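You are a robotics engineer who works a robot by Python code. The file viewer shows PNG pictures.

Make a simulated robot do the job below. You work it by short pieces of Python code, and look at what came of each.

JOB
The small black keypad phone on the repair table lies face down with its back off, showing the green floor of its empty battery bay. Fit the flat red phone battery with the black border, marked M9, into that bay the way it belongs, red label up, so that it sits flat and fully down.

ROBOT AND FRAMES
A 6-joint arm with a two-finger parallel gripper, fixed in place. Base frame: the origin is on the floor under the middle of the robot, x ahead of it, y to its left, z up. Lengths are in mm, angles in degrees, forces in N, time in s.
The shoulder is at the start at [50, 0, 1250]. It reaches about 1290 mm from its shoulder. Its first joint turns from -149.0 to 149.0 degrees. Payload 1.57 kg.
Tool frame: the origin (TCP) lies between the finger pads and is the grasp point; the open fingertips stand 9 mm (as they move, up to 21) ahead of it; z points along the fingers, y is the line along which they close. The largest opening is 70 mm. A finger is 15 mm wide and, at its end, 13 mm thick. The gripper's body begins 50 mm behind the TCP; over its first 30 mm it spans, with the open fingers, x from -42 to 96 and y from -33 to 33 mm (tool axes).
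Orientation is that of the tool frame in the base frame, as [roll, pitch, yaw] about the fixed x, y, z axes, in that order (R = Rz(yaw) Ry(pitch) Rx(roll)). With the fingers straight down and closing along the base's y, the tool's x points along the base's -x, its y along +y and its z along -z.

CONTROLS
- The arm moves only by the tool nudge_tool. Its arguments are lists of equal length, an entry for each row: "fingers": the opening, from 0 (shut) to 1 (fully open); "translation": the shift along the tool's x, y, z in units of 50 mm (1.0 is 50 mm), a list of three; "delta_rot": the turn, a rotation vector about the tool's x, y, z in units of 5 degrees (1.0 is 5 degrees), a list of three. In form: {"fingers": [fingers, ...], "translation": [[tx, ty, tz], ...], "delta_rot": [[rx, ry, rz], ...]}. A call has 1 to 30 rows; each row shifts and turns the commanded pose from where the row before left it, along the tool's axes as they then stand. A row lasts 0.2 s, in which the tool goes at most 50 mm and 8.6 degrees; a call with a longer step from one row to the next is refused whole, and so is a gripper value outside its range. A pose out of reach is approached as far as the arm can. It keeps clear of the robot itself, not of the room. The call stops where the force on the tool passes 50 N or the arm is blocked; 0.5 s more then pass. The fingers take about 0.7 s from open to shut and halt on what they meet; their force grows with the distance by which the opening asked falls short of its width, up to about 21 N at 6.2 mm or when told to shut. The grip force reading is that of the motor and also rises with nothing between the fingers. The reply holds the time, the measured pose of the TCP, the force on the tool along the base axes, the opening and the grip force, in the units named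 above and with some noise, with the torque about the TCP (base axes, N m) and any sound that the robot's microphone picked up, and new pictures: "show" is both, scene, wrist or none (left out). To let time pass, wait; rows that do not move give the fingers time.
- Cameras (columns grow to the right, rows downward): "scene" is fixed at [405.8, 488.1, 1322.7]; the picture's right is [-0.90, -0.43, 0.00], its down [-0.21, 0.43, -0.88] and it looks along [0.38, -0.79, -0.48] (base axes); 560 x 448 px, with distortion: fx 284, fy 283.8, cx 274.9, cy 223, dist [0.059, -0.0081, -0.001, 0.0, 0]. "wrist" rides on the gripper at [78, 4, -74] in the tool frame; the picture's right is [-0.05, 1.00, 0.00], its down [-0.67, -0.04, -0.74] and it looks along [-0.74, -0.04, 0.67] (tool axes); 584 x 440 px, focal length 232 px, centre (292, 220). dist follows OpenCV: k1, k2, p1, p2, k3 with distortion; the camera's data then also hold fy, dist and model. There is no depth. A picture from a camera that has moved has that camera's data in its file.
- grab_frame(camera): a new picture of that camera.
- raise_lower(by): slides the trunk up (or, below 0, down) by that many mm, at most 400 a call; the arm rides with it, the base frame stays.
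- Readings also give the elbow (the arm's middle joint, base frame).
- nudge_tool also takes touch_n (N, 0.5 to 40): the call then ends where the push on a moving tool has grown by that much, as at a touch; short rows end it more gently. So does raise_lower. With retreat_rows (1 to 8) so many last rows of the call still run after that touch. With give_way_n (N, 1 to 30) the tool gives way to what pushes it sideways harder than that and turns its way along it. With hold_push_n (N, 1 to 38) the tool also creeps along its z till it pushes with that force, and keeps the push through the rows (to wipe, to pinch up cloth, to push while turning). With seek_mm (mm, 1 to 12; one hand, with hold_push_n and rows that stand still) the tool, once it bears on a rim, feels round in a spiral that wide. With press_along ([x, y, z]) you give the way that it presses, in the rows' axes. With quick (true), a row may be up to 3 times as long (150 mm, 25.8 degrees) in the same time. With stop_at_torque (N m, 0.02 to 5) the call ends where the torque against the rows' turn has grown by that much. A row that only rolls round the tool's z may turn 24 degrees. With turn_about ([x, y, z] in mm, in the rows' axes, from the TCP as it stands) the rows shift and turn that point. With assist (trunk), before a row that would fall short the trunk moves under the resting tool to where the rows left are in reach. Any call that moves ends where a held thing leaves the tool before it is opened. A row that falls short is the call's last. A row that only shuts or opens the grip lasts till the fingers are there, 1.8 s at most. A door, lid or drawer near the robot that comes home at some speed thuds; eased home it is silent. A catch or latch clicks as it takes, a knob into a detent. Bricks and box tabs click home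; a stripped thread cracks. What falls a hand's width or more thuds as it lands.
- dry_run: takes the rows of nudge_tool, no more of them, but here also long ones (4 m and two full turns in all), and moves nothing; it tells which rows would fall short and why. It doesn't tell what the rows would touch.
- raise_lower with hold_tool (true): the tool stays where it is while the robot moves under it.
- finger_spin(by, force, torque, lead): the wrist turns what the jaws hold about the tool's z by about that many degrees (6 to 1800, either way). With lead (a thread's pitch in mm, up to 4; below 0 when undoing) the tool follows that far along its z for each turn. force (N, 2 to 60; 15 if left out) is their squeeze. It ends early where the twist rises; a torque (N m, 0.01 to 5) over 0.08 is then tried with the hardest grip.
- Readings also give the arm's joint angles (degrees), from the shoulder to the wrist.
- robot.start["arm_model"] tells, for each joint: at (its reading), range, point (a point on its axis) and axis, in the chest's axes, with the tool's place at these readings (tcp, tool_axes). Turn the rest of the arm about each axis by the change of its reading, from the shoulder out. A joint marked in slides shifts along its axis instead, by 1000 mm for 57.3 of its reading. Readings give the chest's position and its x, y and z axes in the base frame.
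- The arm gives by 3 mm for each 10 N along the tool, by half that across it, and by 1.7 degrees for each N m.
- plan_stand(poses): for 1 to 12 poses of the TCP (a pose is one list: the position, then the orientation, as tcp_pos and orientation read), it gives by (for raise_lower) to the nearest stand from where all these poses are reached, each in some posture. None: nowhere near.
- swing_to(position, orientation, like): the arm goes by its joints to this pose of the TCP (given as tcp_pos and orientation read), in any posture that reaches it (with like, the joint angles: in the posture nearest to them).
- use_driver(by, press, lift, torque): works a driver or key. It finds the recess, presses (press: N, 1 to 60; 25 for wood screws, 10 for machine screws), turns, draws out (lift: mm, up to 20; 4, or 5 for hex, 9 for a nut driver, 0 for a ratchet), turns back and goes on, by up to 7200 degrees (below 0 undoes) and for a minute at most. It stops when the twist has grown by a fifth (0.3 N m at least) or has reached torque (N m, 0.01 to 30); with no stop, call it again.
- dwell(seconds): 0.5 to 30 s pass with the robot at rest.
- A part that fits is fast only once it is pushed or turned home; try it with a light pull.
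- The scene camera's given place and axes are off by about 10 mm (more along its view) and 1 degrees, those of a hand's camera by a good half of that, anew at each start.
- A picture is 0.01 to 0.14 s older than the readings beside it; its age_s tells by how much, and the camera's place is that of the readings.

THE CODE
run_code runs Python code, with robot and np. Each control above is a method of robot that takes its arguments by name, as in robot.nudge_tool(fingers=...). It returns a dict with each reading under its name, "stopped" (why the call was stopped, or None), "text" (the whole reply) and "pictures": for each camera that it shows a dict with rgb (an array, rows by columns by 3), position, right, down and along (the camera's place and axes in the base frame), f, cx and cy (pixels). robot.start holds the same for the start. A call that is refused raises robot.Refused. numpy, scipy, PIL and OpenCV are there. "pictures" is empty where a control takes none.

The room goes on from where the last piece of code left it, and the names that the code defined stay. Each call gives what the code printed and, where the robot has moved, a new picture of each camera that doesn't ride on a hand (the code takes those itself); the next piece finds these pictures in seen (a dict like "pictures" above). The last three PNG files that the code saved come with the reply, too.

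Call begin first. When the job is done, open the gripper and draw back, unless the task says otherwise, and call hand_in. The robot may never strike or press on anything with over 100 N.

Request:
begin()

```text
The code runs in /workdir/runs/start0.
clock: 0.0
tcp_pos: [385.0, -554.3, 1063.5]
orientation: [-179.9, -0.1, 179.9]
ft_force: [0.1, 0.2, -0.4]
moment: [0.02, -0.02, -0.02]
opening: 69.6
grip_force: 0.0
joint angles: [58.9, 0.0, 4.8, 4.8, 0.0, -90.0, -58.9]
elbow: [333.7, -469.8, 1252.0]
trunk travel left (down, up): [-745.0, 225.0]
chest position: [0.3, -0.6, 1249.6]
chest axes: [[1.0, 0.0, 0.0001], [0.0, 1.0, 0.0], [-0.0001, 0.0, 1.0]]
at 0 s; pictures: scene
```

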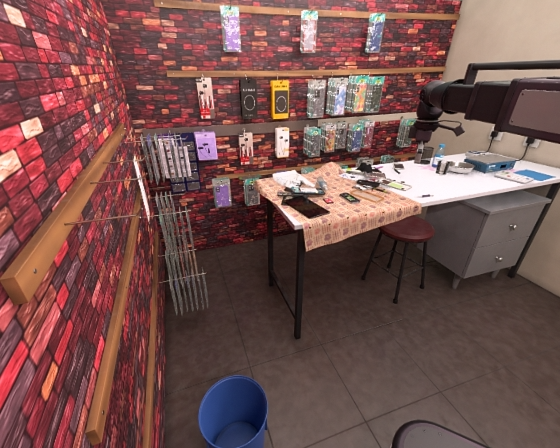

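```python
from PIL import Image
import cv2, json
print({k:v for k,v in robot.start.items() if k not in ('pictures','text')})
def save(p,name,scale=2,crop=None):
    a=p['rgb'] if isinstance(p,dict) else p
    im=Image.fromarray(a)
    if crop: im=im.crop(crop)
    im=im.resize((int(im.width*scale),int(im.height*scale)),Image.LANCZOS)
    im.save(name)
w=robot.grab_frame(camera='wrist')
print(w.keys())
w0=w['pictures']['wrist']
print({k:v for k,v in w0.items() if k!='rgb'})
s0=robot.grab_frame(camera='scene')['pictures']['scene']
print({k:v for k,v in s0.items() if k!='rgb'})
save(w0,'w.png',2)
save(s0,'s.png',5,(250,130,470,270))
```

```text
{'stopped': None, 'clock': 0.0, 'tcp_pos': [385.0, -554.3, 1063.5], 'orientation': [-179.9, -0.1, 179.9], 'ft_force': [0.1, 0.2, -0.4], 'moment': [0.02, -0.02, -0.02], 'opening': 69.6, 'grip_force': 0.0, 'joint angles': [58.9, 0.0, 4.8, 4.8, 0.0, -90.0, -58.9], 'elbow': [333.7, -469.8, 1252.0], 'trunk travel left (down, up)': [-745.0, 225.0], 'chest position': [0.3, -0.6, 1249.6], 'chest axes': [[1.0, 0.0, 0.0001], [0.0, 1.0, 0.0], [-0.0001, 0.0, 1.0]], 'arm_model': {'at': [58.86, 0.01, 4.8, 4.81, 0.0, -90.0, -58.86], 'range': [[-147.0, 147.0], [0.0, 0.0], [0.0, 18.0], [0.0, 18.0], [-164.0, 164.0], [-115.0, 115.0], [-172.0, 172.0]], 'point': [[50.2, 0.0, -109.9], [50.2, 0.0, 0.1], [279.7, -379.9, 0.1], [333.5, -468.8, 0.1], [333.5, -468.8, 0.1], [385.2, -554.4, 0.1], [385.2, -554.4, -64.9]], 'axis': [[-0.0001, 0.0, -1.0], [0.0, 0.0, 0.0], [0.5172, -0.8559, 0.0], [0.5172, -0.8559, 0.0], [0.5172, -0.8559, 0.0], [-0.8559, -0.5172, 0.0002], [-0.0002, -0.0001, -1.0]], 'slides': [False, False, True, True, False, False, False], 'tcp': [385.1, -554.4, -186.0], 'tool_axes': [[-1.0, 0.0, 0.0002], [0.0, 1.0, -0.0001], [-0.0002, -0.0001, -1.0]]}}
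dict_keys(['stopped', 'text', 'taken', 'pictures'])
{'position': array([ 306.8, -550.9, 1136.5]), 'right': array([ 5.310e-02,  9.986e-01, -5.000e-04]), 'down': array([ 0.6661, -0.035 ,  0.745 ]), 'along': array([ 0.7439, -0.0399, -0.6671]), 'f': 231.6, 'cx': 292.0, 'cy': 220.0, 'age_s': 0.027}
{'position': array([ 405.8,  488.1, 1322.7]), 'right': array([-0.9004, -0.435 ,  0.    ]), 'down': array([-0.2076,  0.4297, -0.8788]), 'along': array([ 0.3822, -0.7913, -0.4772]), 'f': 284.0, 'cx': 274.9, 'cy': 223.0, 'fy': 283.8, 'dist': array([ 0.059 , -0.0081, -0.001 ,  0.    ,  0.    ]), 'model': 'radial', 'age_s': 0.053}
at 0 s; pictures: w.png, s.png
```

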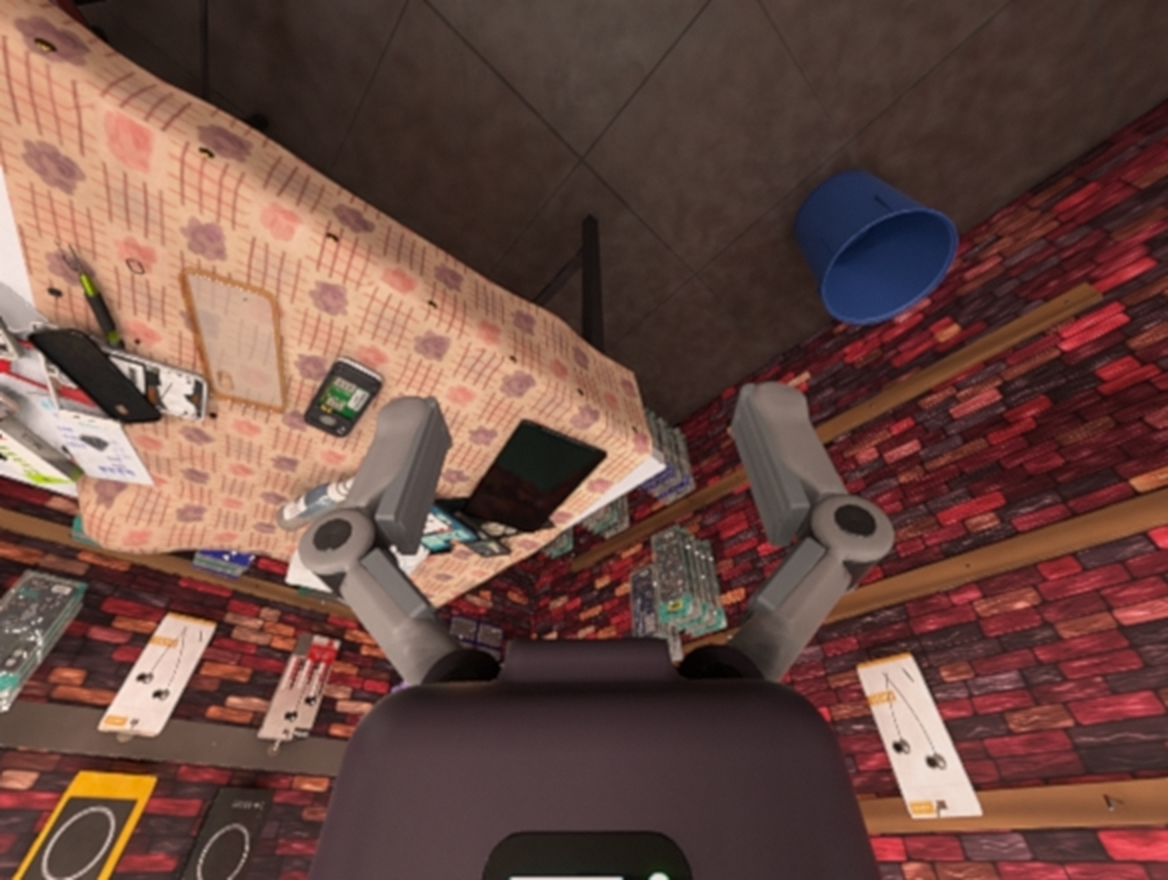

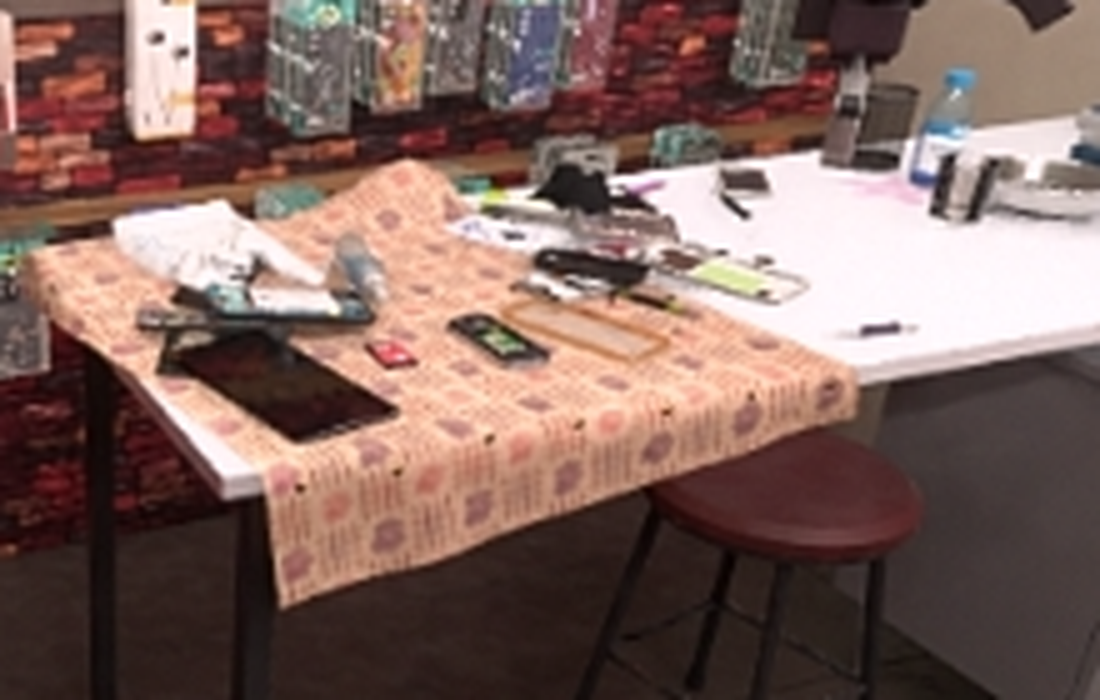

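```python
from scipy.spatial.transform import Rotation as Rot
def ray(p,u,v):
    if 'dist' in p:
        K=np.array([[p['f'],0,p['cx']],[0,p.get('fy',p['f']),p['cy']],[0,0,1]])
        x,y=cv2.undistortPoints(np.array([[[u,v]]],float),K,np.array(p['dist'],float))[0,0]
    else:
        x=(u-p['cx'])/p['f'];y=(v-p['cy'])/p['f']
    d=x*np.array(p['right'])+y*np.array(p['down'])+np.array(p['along'])
    return np.array(p['position'],float),d/np.linalg.norm(d)
def tri(obs):
    A=np.zeros((3,3));b=np.zeros(3);rs=[]
    for p,u,v in obs:
        o,d=ray(p,u,v);M=np.eye(3)-np.outer(d,d);A+=M;b+=M@o;rs.append((o,M))
    X=np.linalg.solve(A,b)
    return X,[round(float(np.linalg.norm(M@(X-o))),2) for o,M in rs]
def onz(p,u,v,z):
    o,d=ray(p,u,v);return o+d*(z-o[2])/d[2]
def proj(p,X):
    d=np.array(X,float)-p['position'];z=d@p['along']
    return np.array([p['cx']+p['f']*(d@p['right'])/z,p['cy']+p['f']*(d@p['down'])/z])
X,e=tri([(s0,349.6,198),(w0,172,199)]);print(X,e)
print('batt',onz(s0,250+390/5,130+352/5,X[2]-5))
print('table corner',tri([(s0,250+222/5,130+485/5),(w0,664/2,465/2)]))
for nm,(u,v) in dict(tab1=(295,440),tab2=(398,410),tab3=(265,330),bottle=(360,300),paper=(250,280),edge=(850,370),case=(590,330)).items():
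    print(nm,onz(s0,250+u/5,130+v/5,X[2]-8))
```

```text
[ 637.08238059 -830.48468906  764.33592398] [1.65, 1.65]
batt [ 724.87936227 -765.38277155  759.33592398]
table corner (array([ 782.18846705, -470.44644524,  751.80187582]), [5.56, 5.56])
tab1 [ 746.58815851 -555.76613898  756.33592398]
tab2 [ 683.32892404 -650.99969262  756.33592398]
tab3 [ 855.97563847 -770.73957456  756.33592398]
bottle [ 794.12104658 -889.74823993  756.33592398]
paper [ 920.54086161 -894.22141207  756.33592398]
edge [ 328.19384473 -914.20982057  756.33592398]
case [ 561.85895529 -910.31814107  756.33592398]
at 0 s; pictures: none, as the robot has not moved
```

```python
state={'r':robot.start,'g':1.0}
def pose(r=None):
    r=r or state['r']
    return np.array(r['tcp_pos'],float),Rot.from_euler('xyz',r['orientation'],degrees=True).as_matrix()
def Rdown(yaw=0,tilt=0,side=0):
    # yaw: base angle of tool's -x (camera look dir); tilt: about the tool's y
    R0=np.array([[-1,0,0],[0,1,0],[0,0,-1.]])
    return Rot.from_euler('z',yaw,degrees=True).as_matrix()@R0@Rot.from_euler('y',tilt,degrees=True).as_matrix()@Rot.from_euler('x',side,degrees=True).as_matrix()
def rows_to(P,R,step=25,rstep=5,P0=None,R0=None,g=None):
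    if P0 is None: P0,R0=pose()
    P=np.array(P,float)
    rv=Rot.from_matrix(R0.T@R).as_rotvec()
    n=max(1,int(np.ceil(max(np.linalg.norm(P-P0)/step,np.degrees(np.linalg.norm(rv))/rstep))))
    T=[];D=[]
    for i in range(n):
        Ri=R0@Rot.from_rotvec(rv*i/n).as_matrix()
        T.append((Ri.T@(P-P0)/n/50).tolist());D.append((np.degrees(rv)/n/5).tolist())
    return dict(fingers=[state['g'] if g is None else g]*n,translation=T,delta_rot=D)
def rep(r):
    print('t',r.get('clock'),'pos',r['tcp_pos'],'ori',r['orientation'],'F',r['ft_force'],'M',r.get('moment'),'open',r['opening'],'gf',r['grip_force'],'stop',r['stopped'])
def nudge(rows,quiet=False,**kw):
    r=robot.nudge_tool(**rows,**kw);state['r']=r;state['g']=rows['fingers'][-1]
    if not quiet: rep(r)
    return r
def goto(P,R=None,step=25,rstep=5,quiet=False,**kw):
    if R is None: R=pose()[1]
    rows=rows_to(P,R,step,rstep)
    n=len(rows['fingers'])
    for i in range(0,n,30):
        r=nudge({k:v[i:i+30] for k,v in rows.items()},quiet=quiet,**kw)
        if r['stopped']:break
    return r
def wp():
    return robot.grab_frame(camera='wrist')['pictures']['wrist']
rows=rows_to([680,-790,900],Rdown(0))
print(robot.dry_run(**rows)['text'])
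r=goto([680,-790,1000],Rdown(0))
r=goto([680,-790,900],Rdown(0))
print(r['text'])
w1=wp();save(w1,'w.png',2)
```

```text
would fall short: row 1, 2, 3, 4, 5, 6, 7, 8, 9, 10, 11, 12, 13, 14, 15, 16, 17 (row 1: the arm can't take that pose from this posture; short by 21.0 mm and 0.0 degrees; no clear posture reaches the last pose from here; with assist the robot looks for a place from which the rows are in reach)
t 0.7 pos [394.3, -561.5, 1063.8] ori [-179.9, -0.1, 179.9] F [0.1, 1.2, 0.5] M [-0.01, 0.02, 0.0] open 69.6 gf 0.0 stop None
t 1.2 pos [397.5, -564.0, 1063.4] ori [-179.9, -0.1, 179.9] F [-0.2, -0.9, 0.6] M [0.0, 0.01, 0.02] open 69.6 gf 0.0 stop None
clock: 1.2
tcp_pos: [397.5, -564.0, 1063.4]
orientation: [-179.9, -0.1, 179.9]
ft_force: [-0.2, -0.9, 0.6]
moment: [0.0, 0.01, 0.02]
opening: 69.6
grip_force: 0.0
joint angles: [58.4, 0.0, 5.2, 5.2, 0.0, -90.0, -58.4]
elbow: [344.0, -476.3, 1251.0]
out of reach, approached as far as the arm can: row 1 (row 1: the arm can't take that pose from this posture; short by 21.0 mm and 0.0 degrees)
joints allow a turn about the tool's z of: [230.0, -110.0]
trunk travel left (down, up): [-745.0, 225.0]
chest position: [0.4, -0.7, 1249.6]
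chest axes: [[1.0, 0.0, 0.0001], [0.0, 1.0, 0.0001], [-0.0001, -0.0001, 1.0]]
at 1 s; pictures: scene, w.png
```

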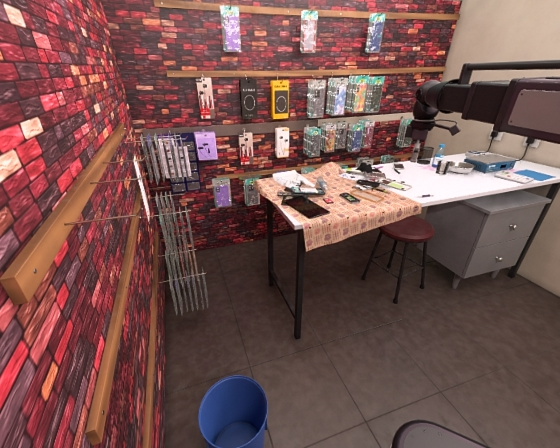

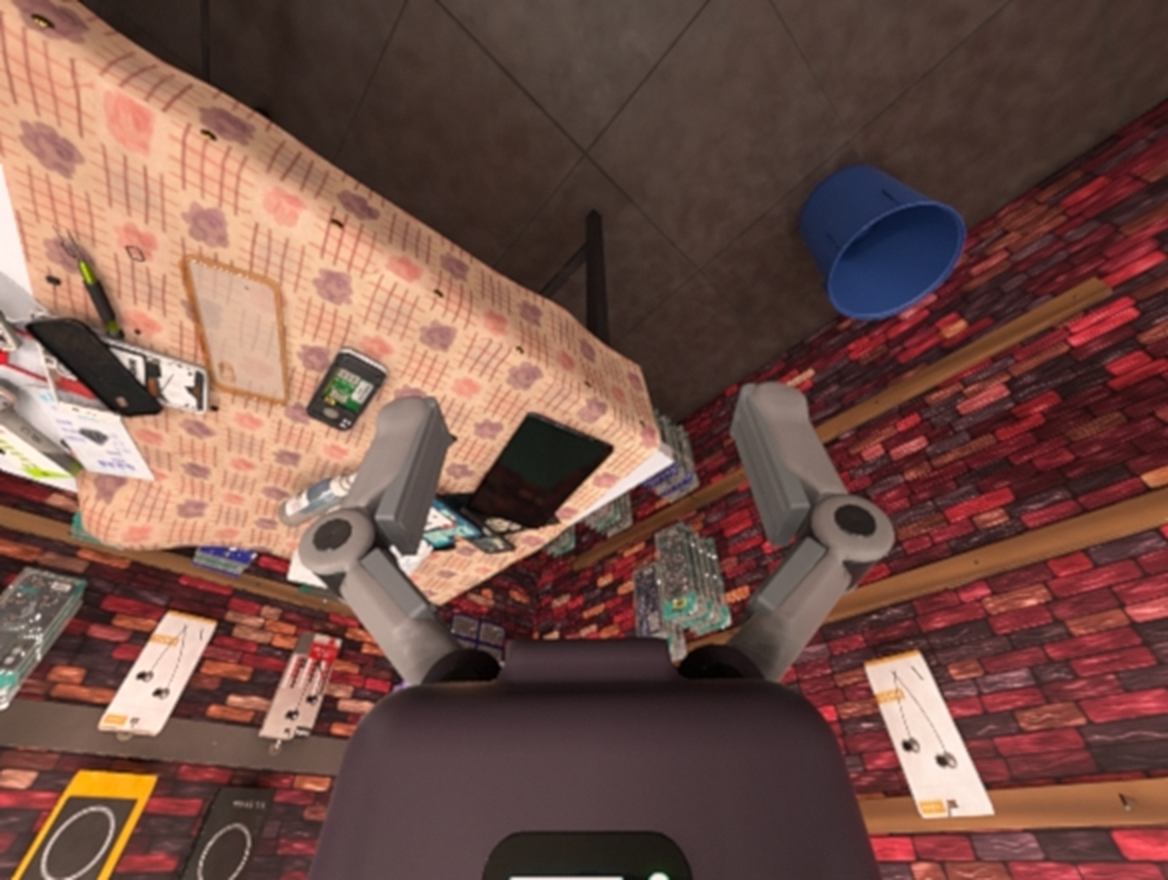

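```python
P,R=pose()
for d in ([0,0,-2],[0,0,-10],[0,0,-30],[0,0,10],[280,-230,0]):
    print(d,robot.dry_run(**rows_to(P+np.array(d),R))['text'])
print(robot.dry_run(**rows_to(P,Rdown(0,20)))['text'])
print(robot.plan_stand(poses=[[680,-790,900,180,0,180]])['text'])
print(robot.plan_stand(poses=[[680,-790,900,180,0,180],[680,-790,890,180,0,180]])['text'])
```

```text
[0, 0, -2] every row is in reach
[0, 0, -10] would fall short: row 1 (row 1: the arm can't take that pose from this posture; short by 10.0 mm and 0.0 degrees; no clear posture reaches the last pose from here; with assist the robot looks for a place from which the rows are in reach)
[0, 0, -30] would fall short: row 1, 2 (row 1: the arm can't take that pose from this posture; short by 15.0 mm and 0.0 degrees; no clear posture reaches the last pose from here; with assist the robot looks for a place from which the rows are in reach)
[0, 0, 10] would fall short: row 1 (row 1: the arm can't take that pose from this posture; short by 10.0 mm and 0.0 degrees; no clear posture reaches the last pose from here; with assist the robot looks for a place from which the rows are in reach)
[280, -230, 0] every row is in reach
every row is in reach
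by: None
by: None
at 1 s; pictures: scene
```

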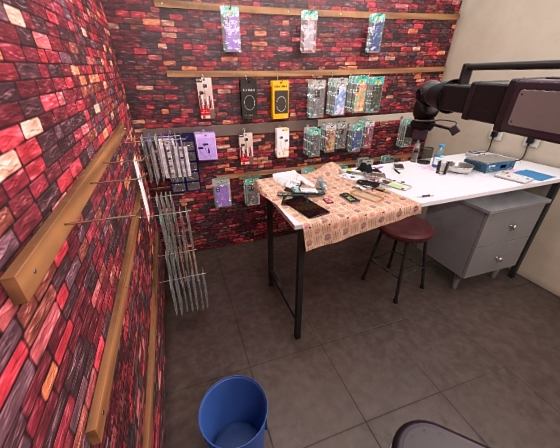

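```python
P,R=pose()
r=goto([680,-790,P[2]],Rdown(0))
def lift(by,quiet=False,**kw):
    r=robot.raise_lower(by=by,**kw);state['r']=r
    if not quiet: rep(r)
    return r
r=lift(-150)
print(r['text'])
w1=wp();save(w1,'w.png',2)
```

```text
t 4.6 pos [679.8, -789.5, 1062.9] ori [180.0, -0.2, 179.9] F [0.6, -0.4, 0.0] M [0.01, -0.01, 0.01] open 69.6 gf 0.2 stop None
t 6.8 pos [681.1, -788.2, 914.8] ori [-179.9, -0.1, 179.9] F [0.3, -0.5, -0.9] M [-0.03, -0.05, 0.0] open 69.6 gf 0.2 stop None
clock: 6.8
tcp_pos: [681.1, -788.2, 914.8]
orientation: [-179.9, -0.1, 179.9]
ft_force: [0.3, -0.5, -0.9]
moment: [-0.03, -0.05, 0.0]
opening: 69.6
grip_force: 0.2
joint angles: [51.3, 0.0, 15.2, 15.2, 0.0, -90.0, -51.3]
elbow: [618.0, -711.2, 1103.0]
trunk travel left (down, up): [-595.0, 375.0]
chest position: [-0.8, -0.0, 1100.0]
chest axes: [[1.0, 0.0, 0.0001], [0.0, 1.0, 0.0], [-0.0001, 0.0, 1.0]]
at 7 s; pictures: scene, w.png
```

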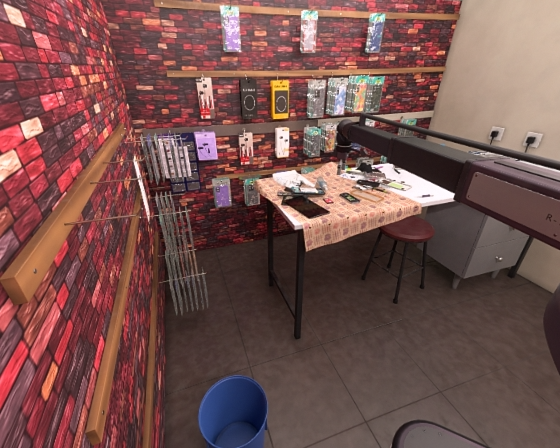

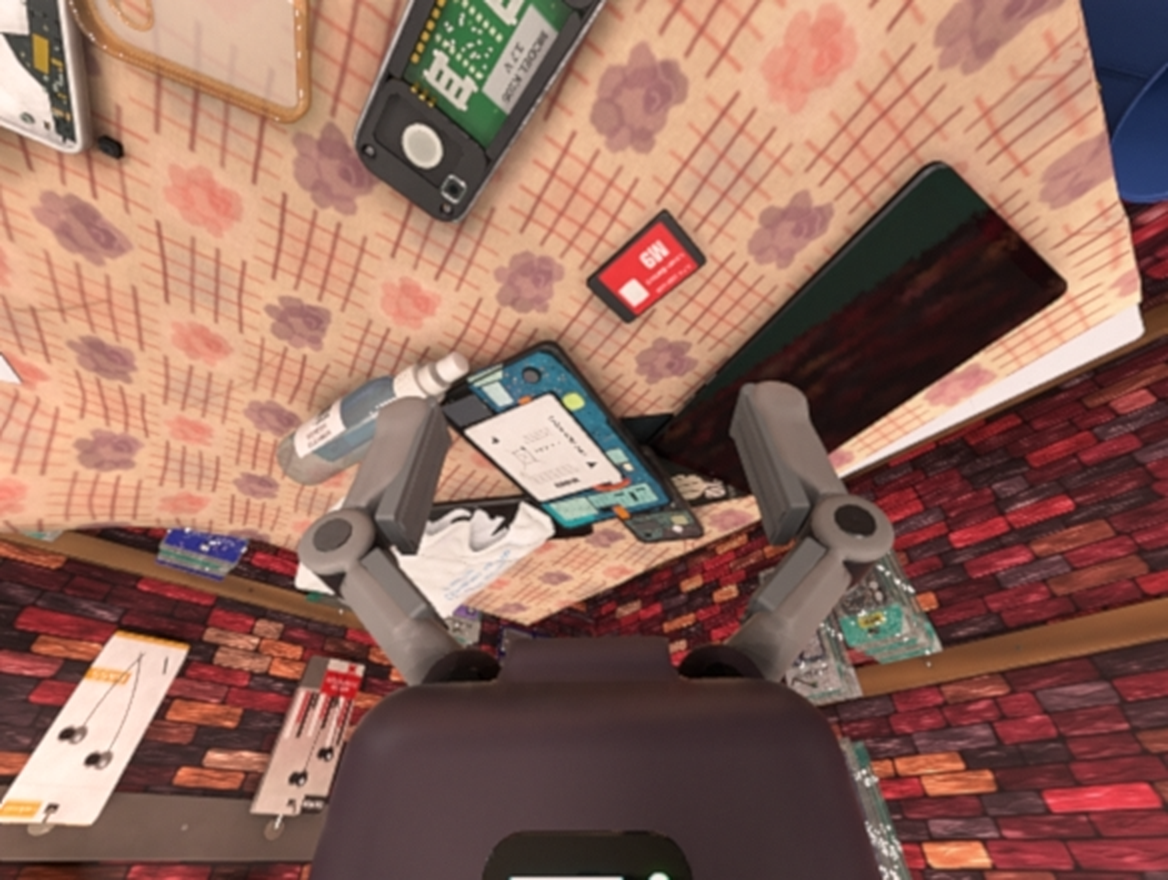

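```python
for nm,(u,v) in dict(b1=(665,210),b2=(707,262),b3=(630,323),b4=(586,282),ptl=(355,150),ptr=(450,222),pl=(413,0),pr=(603,0),spk=(422,145)).items():
    print(nm,onz(w1,u/2,v/2,762).round(1))
print(tri([(w1,422/2,145/2),(w0,330/2,418/2)]))
r=goto([640,-830,pose()[0][2]],Rdown(-40))
r=lift(-50)
w2=wp();save(w2,'w.png',2)
```

```text
b1 [ 695.5 -752.3  762. ]
b2 [ 722.5 -728.9  762. ]
b3 [ 757.  -767.5  762. ]
b4 [ 730.3 -791.3  762. ]
ptl [ 663.4 -887.6  762. ]
ptr [ 695.6 -854.9  762. ]
pl [ 618.5 -847.2  762. ]
pr [ 622.1 -779.8  762. ]
spk [ 663.1 -858.2  762. ]
(array([ 660.31305009, -854.40858156,  772.98733903]), [0.27, 0.27])
t 8.7 pos [641.1, -832.3, 913.8] ori [179.7, 0.2, 140.1] F [0.8, -0.7, -0.1] M [0.02, 0.0, 0.0] open 69.6 gf 0.1 stop None
t 9.8 pos [640.1, -831.7, 862.8] ori [179.7, 0.1, 140.3] F [-0.6, -0.3, -0.3] M [-0.03, 0.01, 0.02] open 69.6 gf 0.1 stop None
at 10 s; pictures: scene, w.png
```

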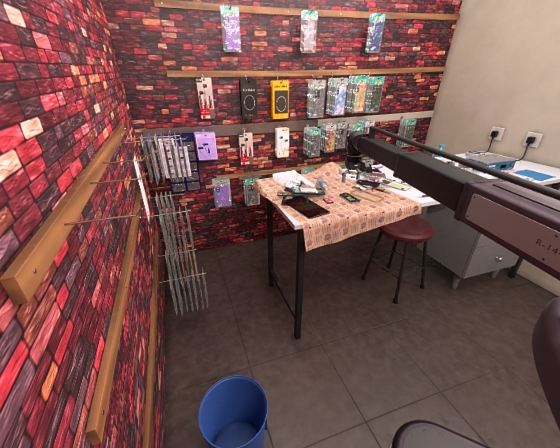

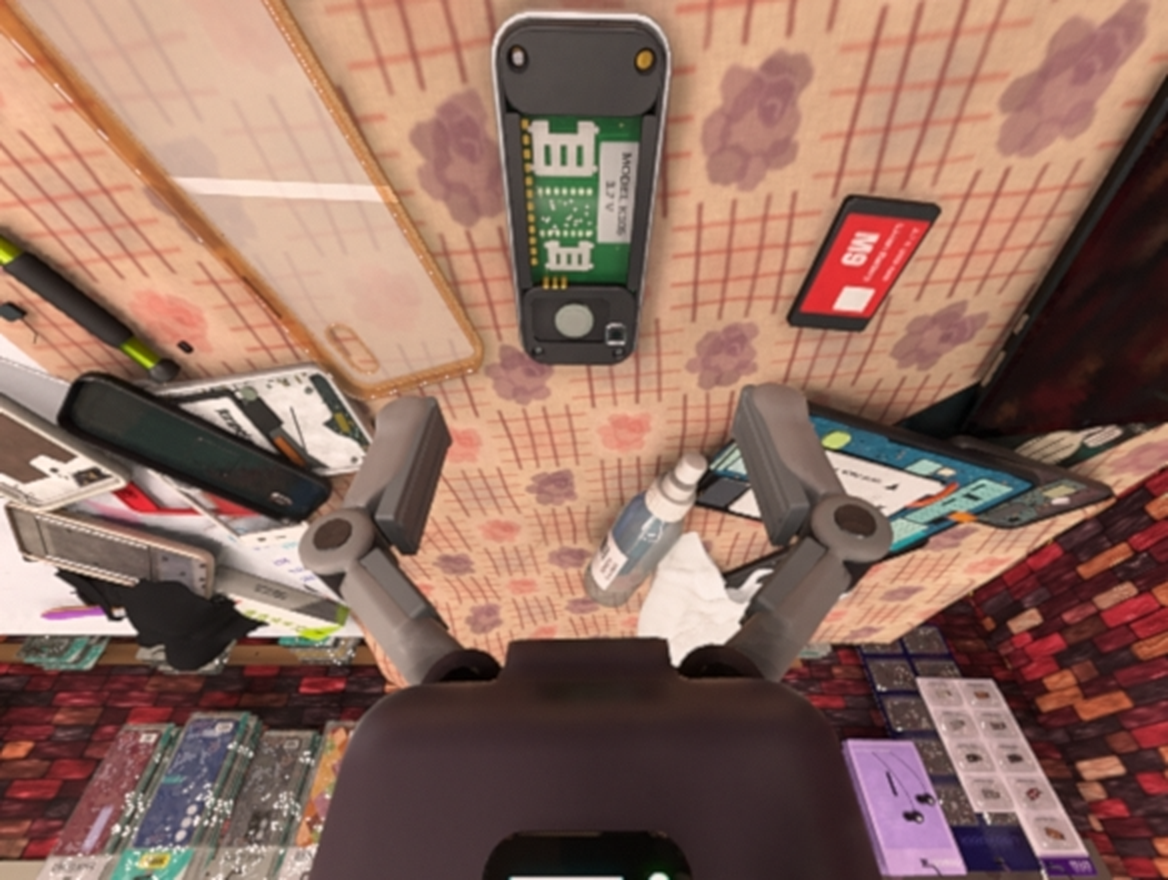

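```python
r=goto([645,-836,pose()[0][2]],Rdown(-43))
r=lift(-55)
w3=wp();save(w3,'w.png',2)
save(w3,'w_c.png',5,(200,0,390,230))
```

```text
t 10.5 pos [645.9, -837.0, 863.1] ori [-180.0, 0.0, 136.8] F [0.3, 0.5, 0.9] M [-0.01, 0.0, 0.05] open 69.6 gf 0.1 stop None
t 11.7 pos [645.0, -837.4, 810.4] ori [-180.0, 0.1, 136.9] F [-0.1, -0.6, 0.1] M [0.0, 0.02, -0.01] open 69.6 gf 0.1 stop None
at 12 s; pictures: scene, w.png, w_c.png
```

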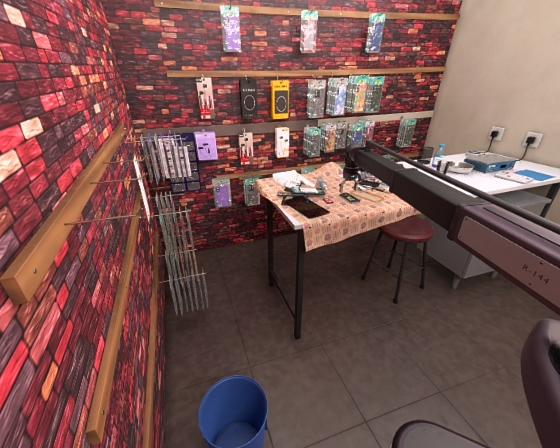

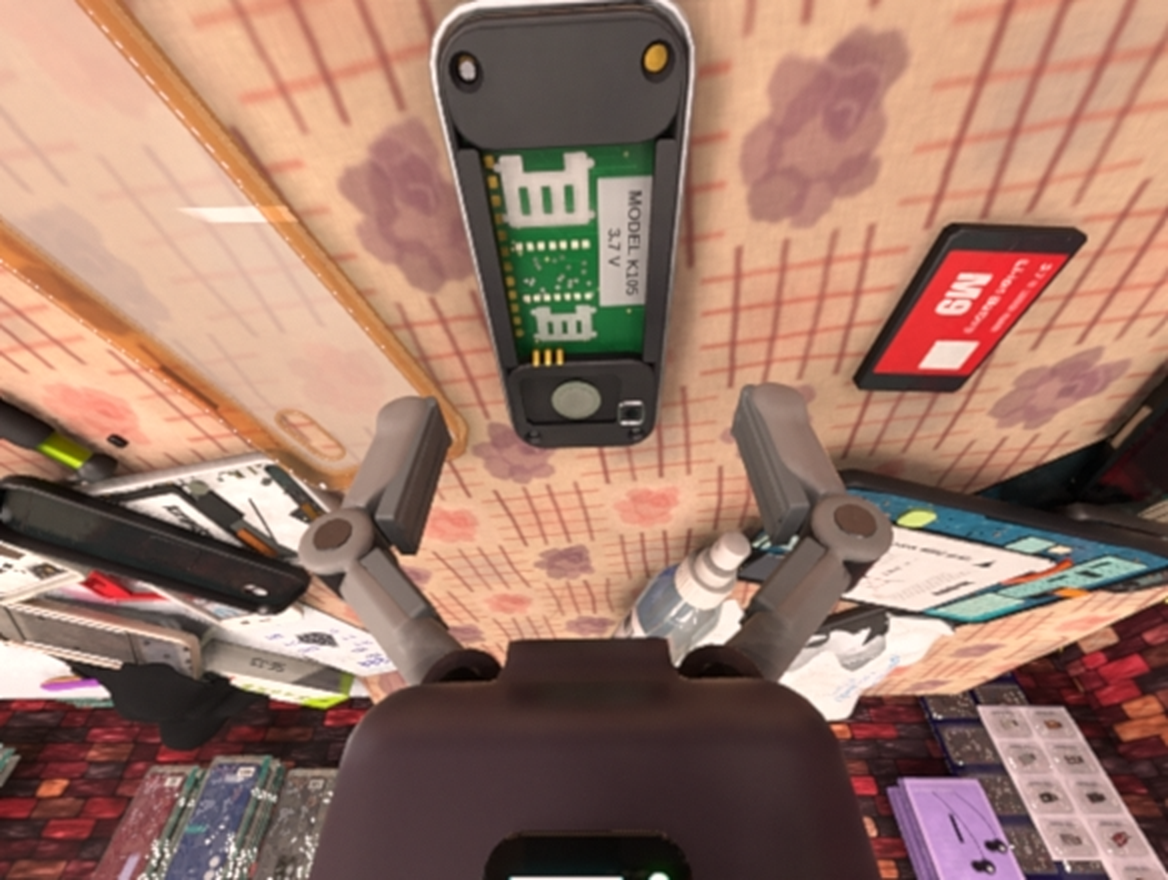

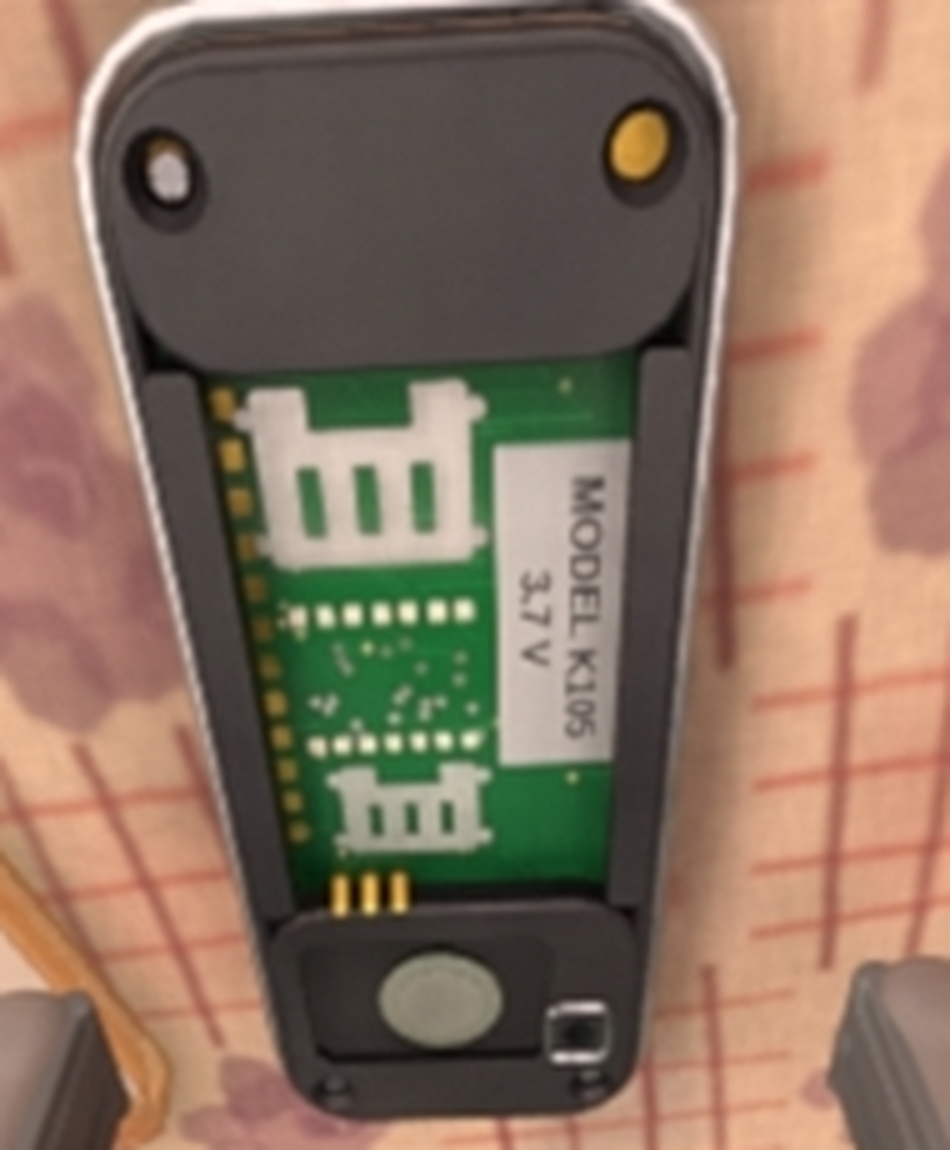

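```python
def uvec(yaw): return np.array([np.cos(np.radians(yaw)),np.sin(np.radians(yaw)),0]),np.array([-np.sin(np.radians(yaw)),np.cos(np.radians(yaw)),0])
a,b=uvec(-48)
B=np.array([726,-760,0.])
z=pose()[0][2]
r=goto(B-a*45+[0,0,z],Rdown(-48))
r=lift(-15)
w4=wp();save(w4,'w.png',2)
save(w4,'w_c.png',7,(222,110,362,250))
```

```text
t 13.1 pos [695.6, -724.8, 808.0] ori [-179.9, -0.3, 132.3] F [-0.2, 0.2, 0.3] M [0.0, 0.01, 0.0] open 69.6 gf 0.1 stop None
t 14.0 pos [696.5, -725.2, 793.6] ori [-179.9, -0.3, 132.3] F [0.3, -0.4, 0.1] M [0.01, -0.02, -0.01] open 69.6 gf 0.0 stop None
at 14 s; pictures: scene, w.png, w_c.png
```

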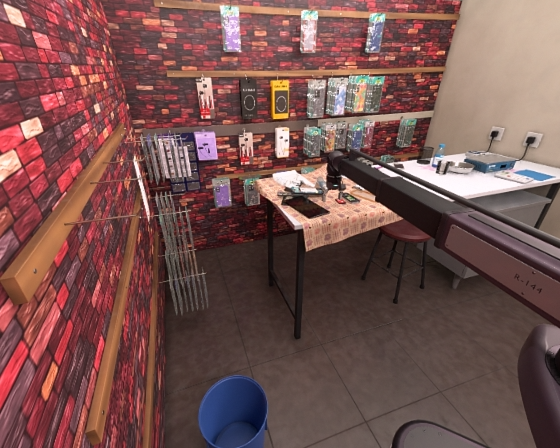

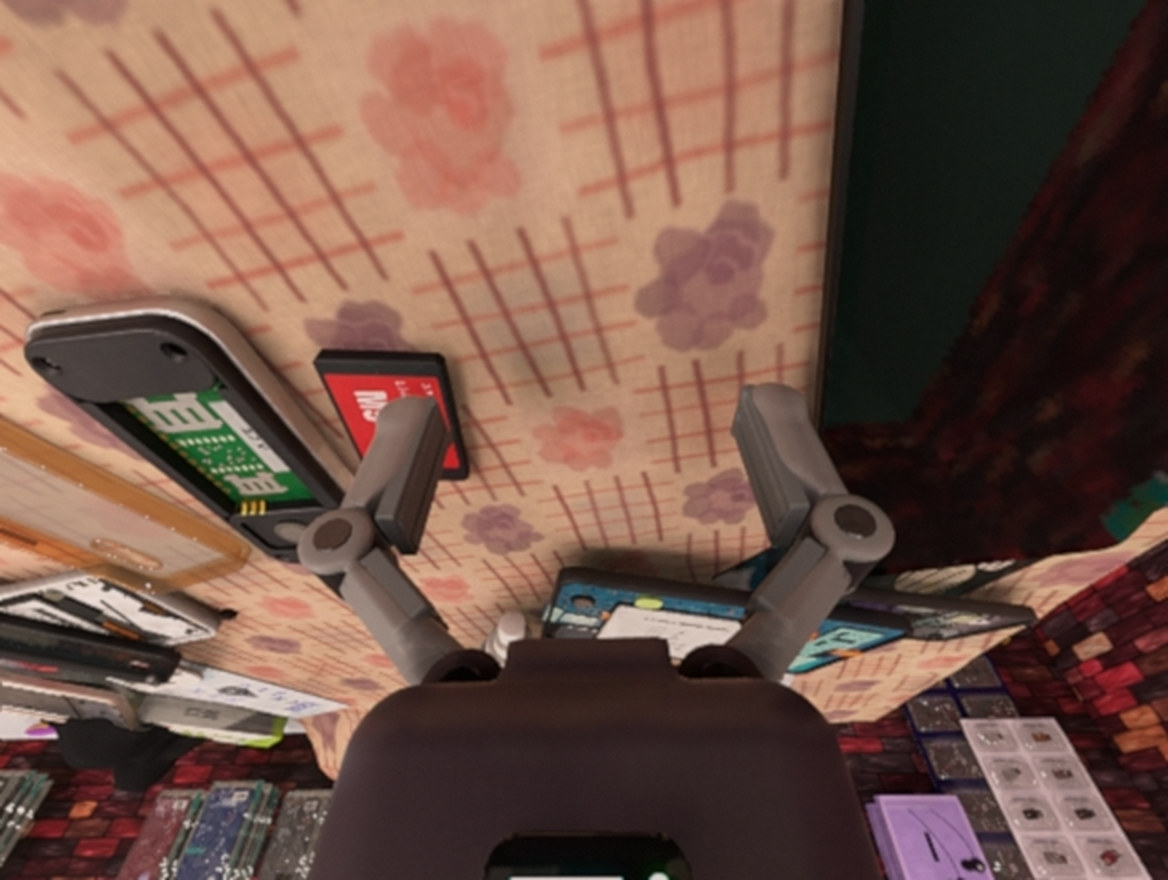

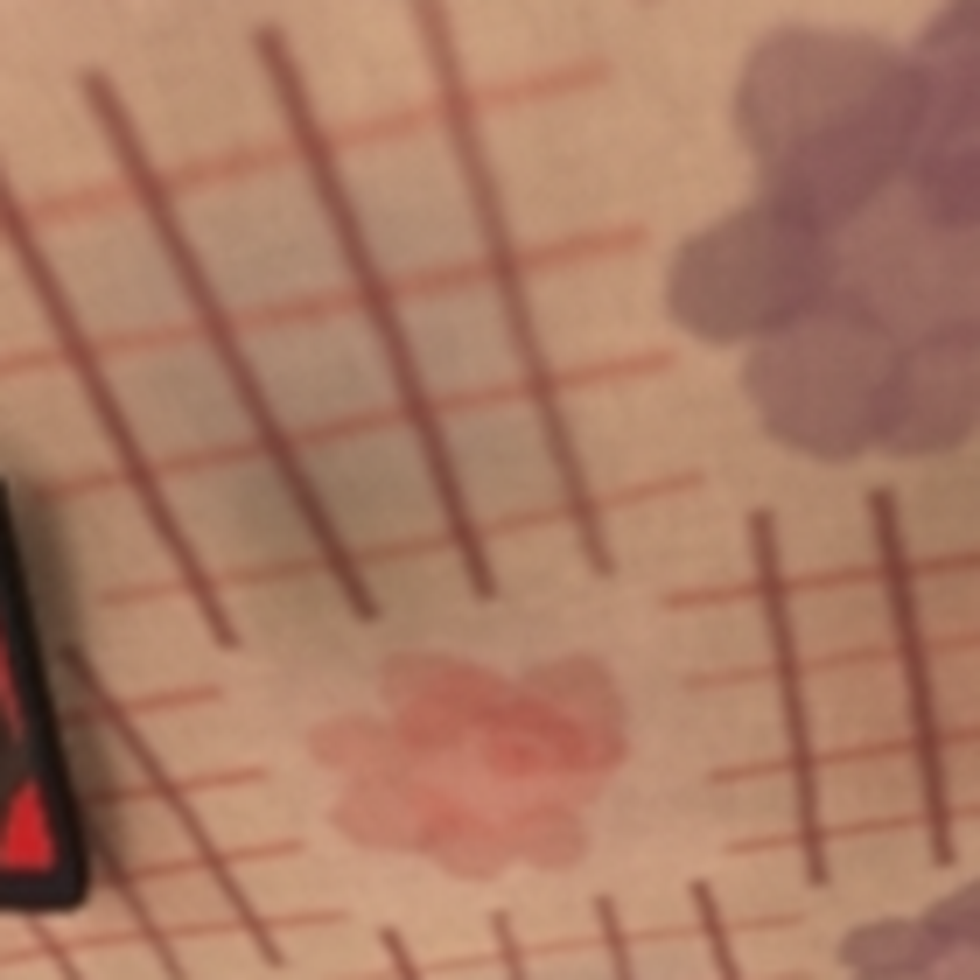

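```python
for nm,p,pts in [('w1',w1,[(665,210),(707,262),(630,323),(586,282)]),('w2',w2,[(848,196),(941,205),(864,330),(788,322)]),('w3',w3,[(945,224),(1086,232),(960,390),(855,387)]),('w4',w4,[(318,352),(443,354),(468,478)])]:
    print(nm,{k:v for k,v in p.items() if k!='rgb'})
    for u,v in pts: print('  ',onz(p,u/2,v/2,762).round(1))
save(w4,'w_c.png',8,(140,160,250,250))
```

```text
w1 {'position': array([ 603.5, -785.5,  988.1]), 'right': array([ 5.330e-02,  9.986e-01, -6.000e-04]), 'down': array([ 0.6664, -0.0352,  0.7447]), 'along': array([ 0.7437, -0.04  , -0.6673]), 'f': 231.6, 'cx': 292.0, 'cy': 220.0, 'age_s': 0.039}
   [ 695.5 -752.3  762. ]
   [ 722.5 -728.9  762. ]
   [ 757.  -767.5  762. ]
   [ 730.3 -791.3  762. ]
w2 {'position': array([ 582.7, -778.5,  937.6]), 'right': array([0.6792, 0.7339, 0.0043]), 'down': array([ 0.4861, -0.4543,  0.7466]), 'along': array([ 0.5499, -0.505 , -0.6653]), 'f': 231.6, 'cx': 292.0, 'cy': 220.0, 'age_s': 0.022}
   [ 695.9 -753.1  762. ]
   [ 722.2 -729.4  762. ]
   [ 759.4 -768.8  762. ]
   [ 731.9 -792.1  762. ]
w3 {'position': array([ 591.5, -780.1,  882.3]), 'right': array([7.230e-01, 6.908e-01, 2.000e-04]), 'down': array([ 0.46  , -0.4816,  0.7459]), 'along': array([ 0.5154, -0.5392, -0.6659]), 'f': 231.6, 'cx': 292.0, 'cy': 220.0, 'age_s': 0.034}
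   [ 694.1 -753.5  762. ]
   [ 722.8 -728.9  762. ]
   [ 761.2 -768.2  762. ]
   [ 733.4 -792.9  762. ]
w4 {'position': array([ 645. , -665.2,  867.5]), 'right': array([ 0.774 ,  0.6331, -0.0021]), 'down': array([ 0.4264, -0.5188,  0.7409]), 'along': array([ 0.468 , -0.5744, -0.6716]), 'f': 231.6, 'cx': 292.0, 'cy': 220.0, 'age_s': 0.029}
   [ 637.5 -774.4  762. ]
   [ 665.  -752.7  762. ]
   [ 698.4 -799.3  762. ]
at 14 s; pictures: w_c.png
```

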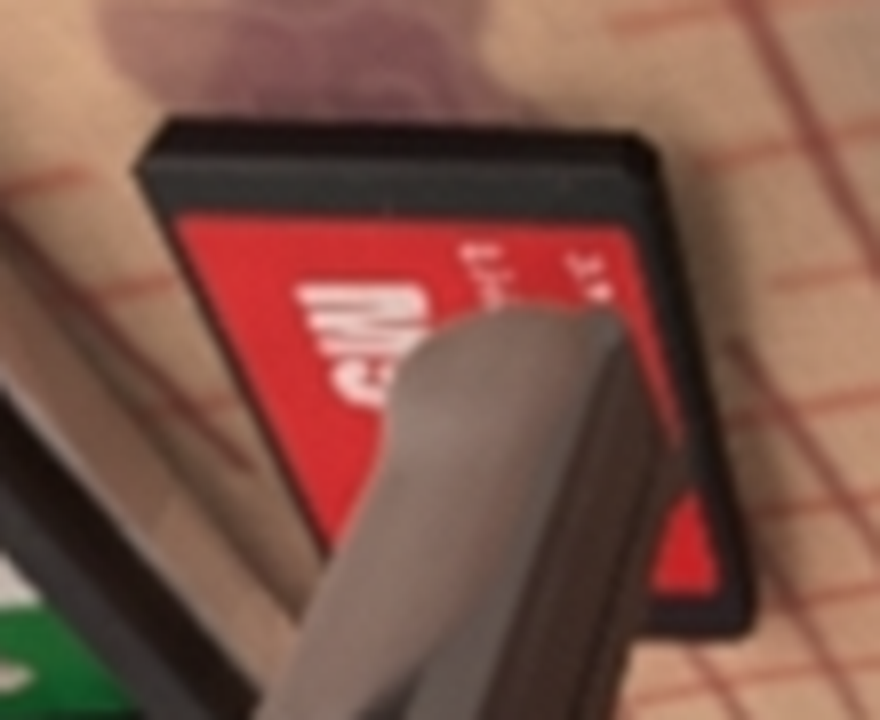

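```python
print(onz(w3,655/2,57/2,772),onz(w4,175/2,350/2,772))
print(onz(w3,547/2,357/2,768),onz(w4,253/2,508/2,768))
s1=robot.grab_frame(camera='scene')['pictures']['scene']
A=np.vstack([s0['rgb'][165:225,290:390],s1['rgb'][165:225,290:390]])
save(A,'s.png',8)
w5=wp();save(w5,'w.png',2)
print({k:v for k,v in w5.items() if k!='rgb'})
```

```text
[ 612.64364116 -783.11836125  772.        ] [ 609.99217977 -786.39272242  772.        ]
[ 645.13833675 -852.73123129  768.        ] [ 641.01202221 -860.70955891  768.        ]
{'position': array([ 645. , -665.2,  867.5]), 'right': array([ 0.774 ,  0.6331, -0.0021]), 'down': array([ 0.4264, -0.5188,  0.7409]), 'along': array([ 0.468 , -0.5744, -0.6716]), 'f': 231.6, 'cx': 292.0, 'cy': 220.0, 'age_s': 0.029}
at 14 s; pictures: s.png, w.png
```

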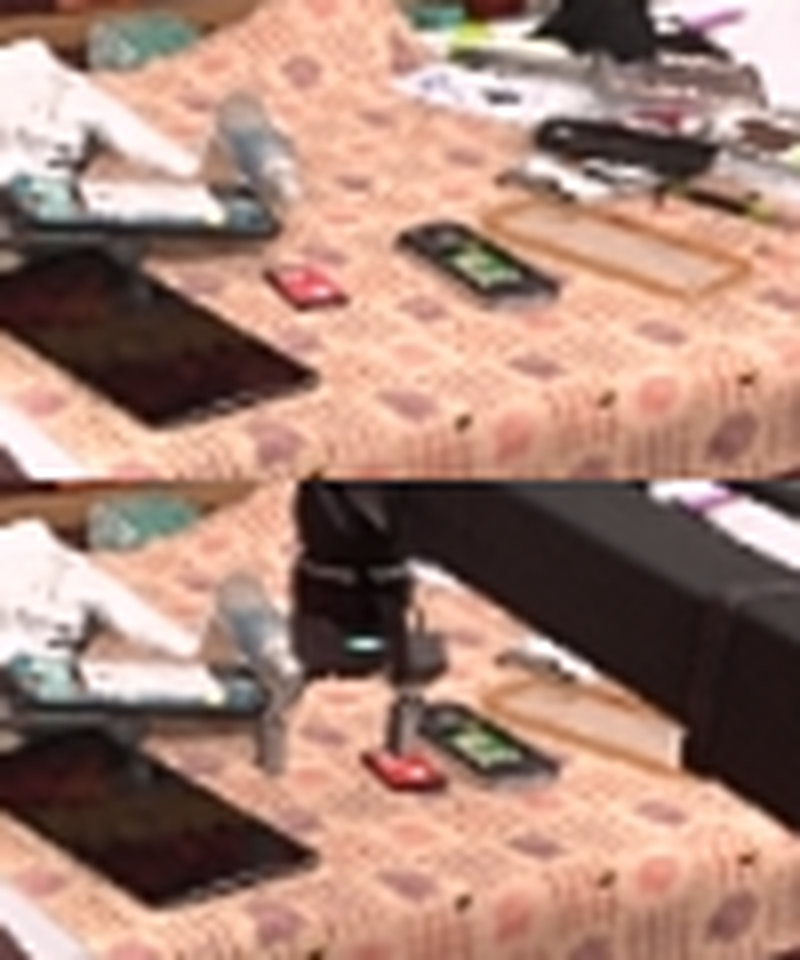

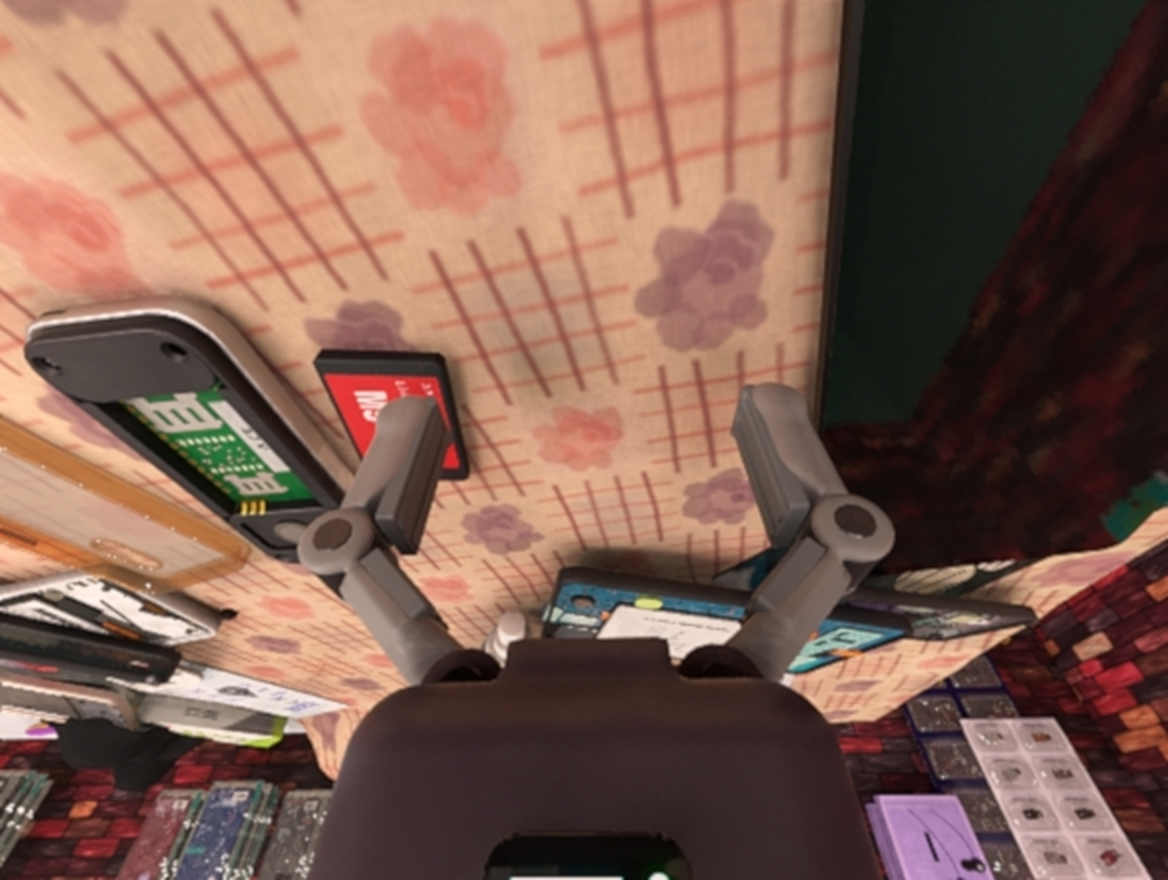

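```python
r=lift(40)
print(r['text'])
r=goto([660,-805,pose()[0][2]],Rdown(-50),step=15)
print(r['text'])
w6=wp();save(w6,'w.png',2)
```

```text
t 15.1 pos [696.9, -726.4, 833.5] ori [-179.9, -0.3, 132.3] F [0.7, 0.7, 0.4] M [0.03, 0.0, 0.0] open 69.6 gf 0.1 stop None
clock: 15.1
tcp_pos: [696.9, -726.4, 833.5]
orientation: [-179.9, -0.3, 132.3]
ft_force: [0.7, 0.7, 0.4]
moment: [0.03, 0.0, 0.0]
opening: 69.6
grip_force: 0.1
joint angles: [48.4, 0.0, 14.1, 14.1, 0.0, -90.3, -0.7]
elbow: [631.0, -653.3, 1022.3]
trunk travel left (down, up): [-515.0, 455.0]
chest position: [0.5, 0.1, 1019.8]
chest axes: [[1.0, 0.0, 0.0], [0.0, 1.0, 0.0001], [0.0, -0.0001, 1.0]]
t 16.8 pos [657.4, -804.0, 833.6] ori [179.9, 0.0, 129.9] F [-0.2, -0.1, 1.1] M [0.02, 0.01, 0.0] open 69.6 gf 0.0 stop None
clock: 16.8
tcp_pos: [657.4, -804.0, 833.6]
orientation: [179.9, 0.0, 129.9]
ft_force: [-0.2, -0.1, 1.1]
moment: [0.02, 0.01, 0.0]
opening: 69.6
grip_force: 0.0
joint angles: [52.9, 0.0, 15.2, 15.2, 0.1, -90.0, -2.8]
elbow: [597.2, -724.8, 1018.5]
joints allow a turn about the tool's z of: [0.0, 0.0]
trunk travel left (down, up): [-515.0, 455.0]
chest position: [0.4, 0.1, 1019.8]
chest axes: [[1.0, 0.0, 0.0001], [0.0, 1.0, 0.0], [-0.0001, 0.0, 1.0]]
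at 17 s; pictures: scene, w.png
```

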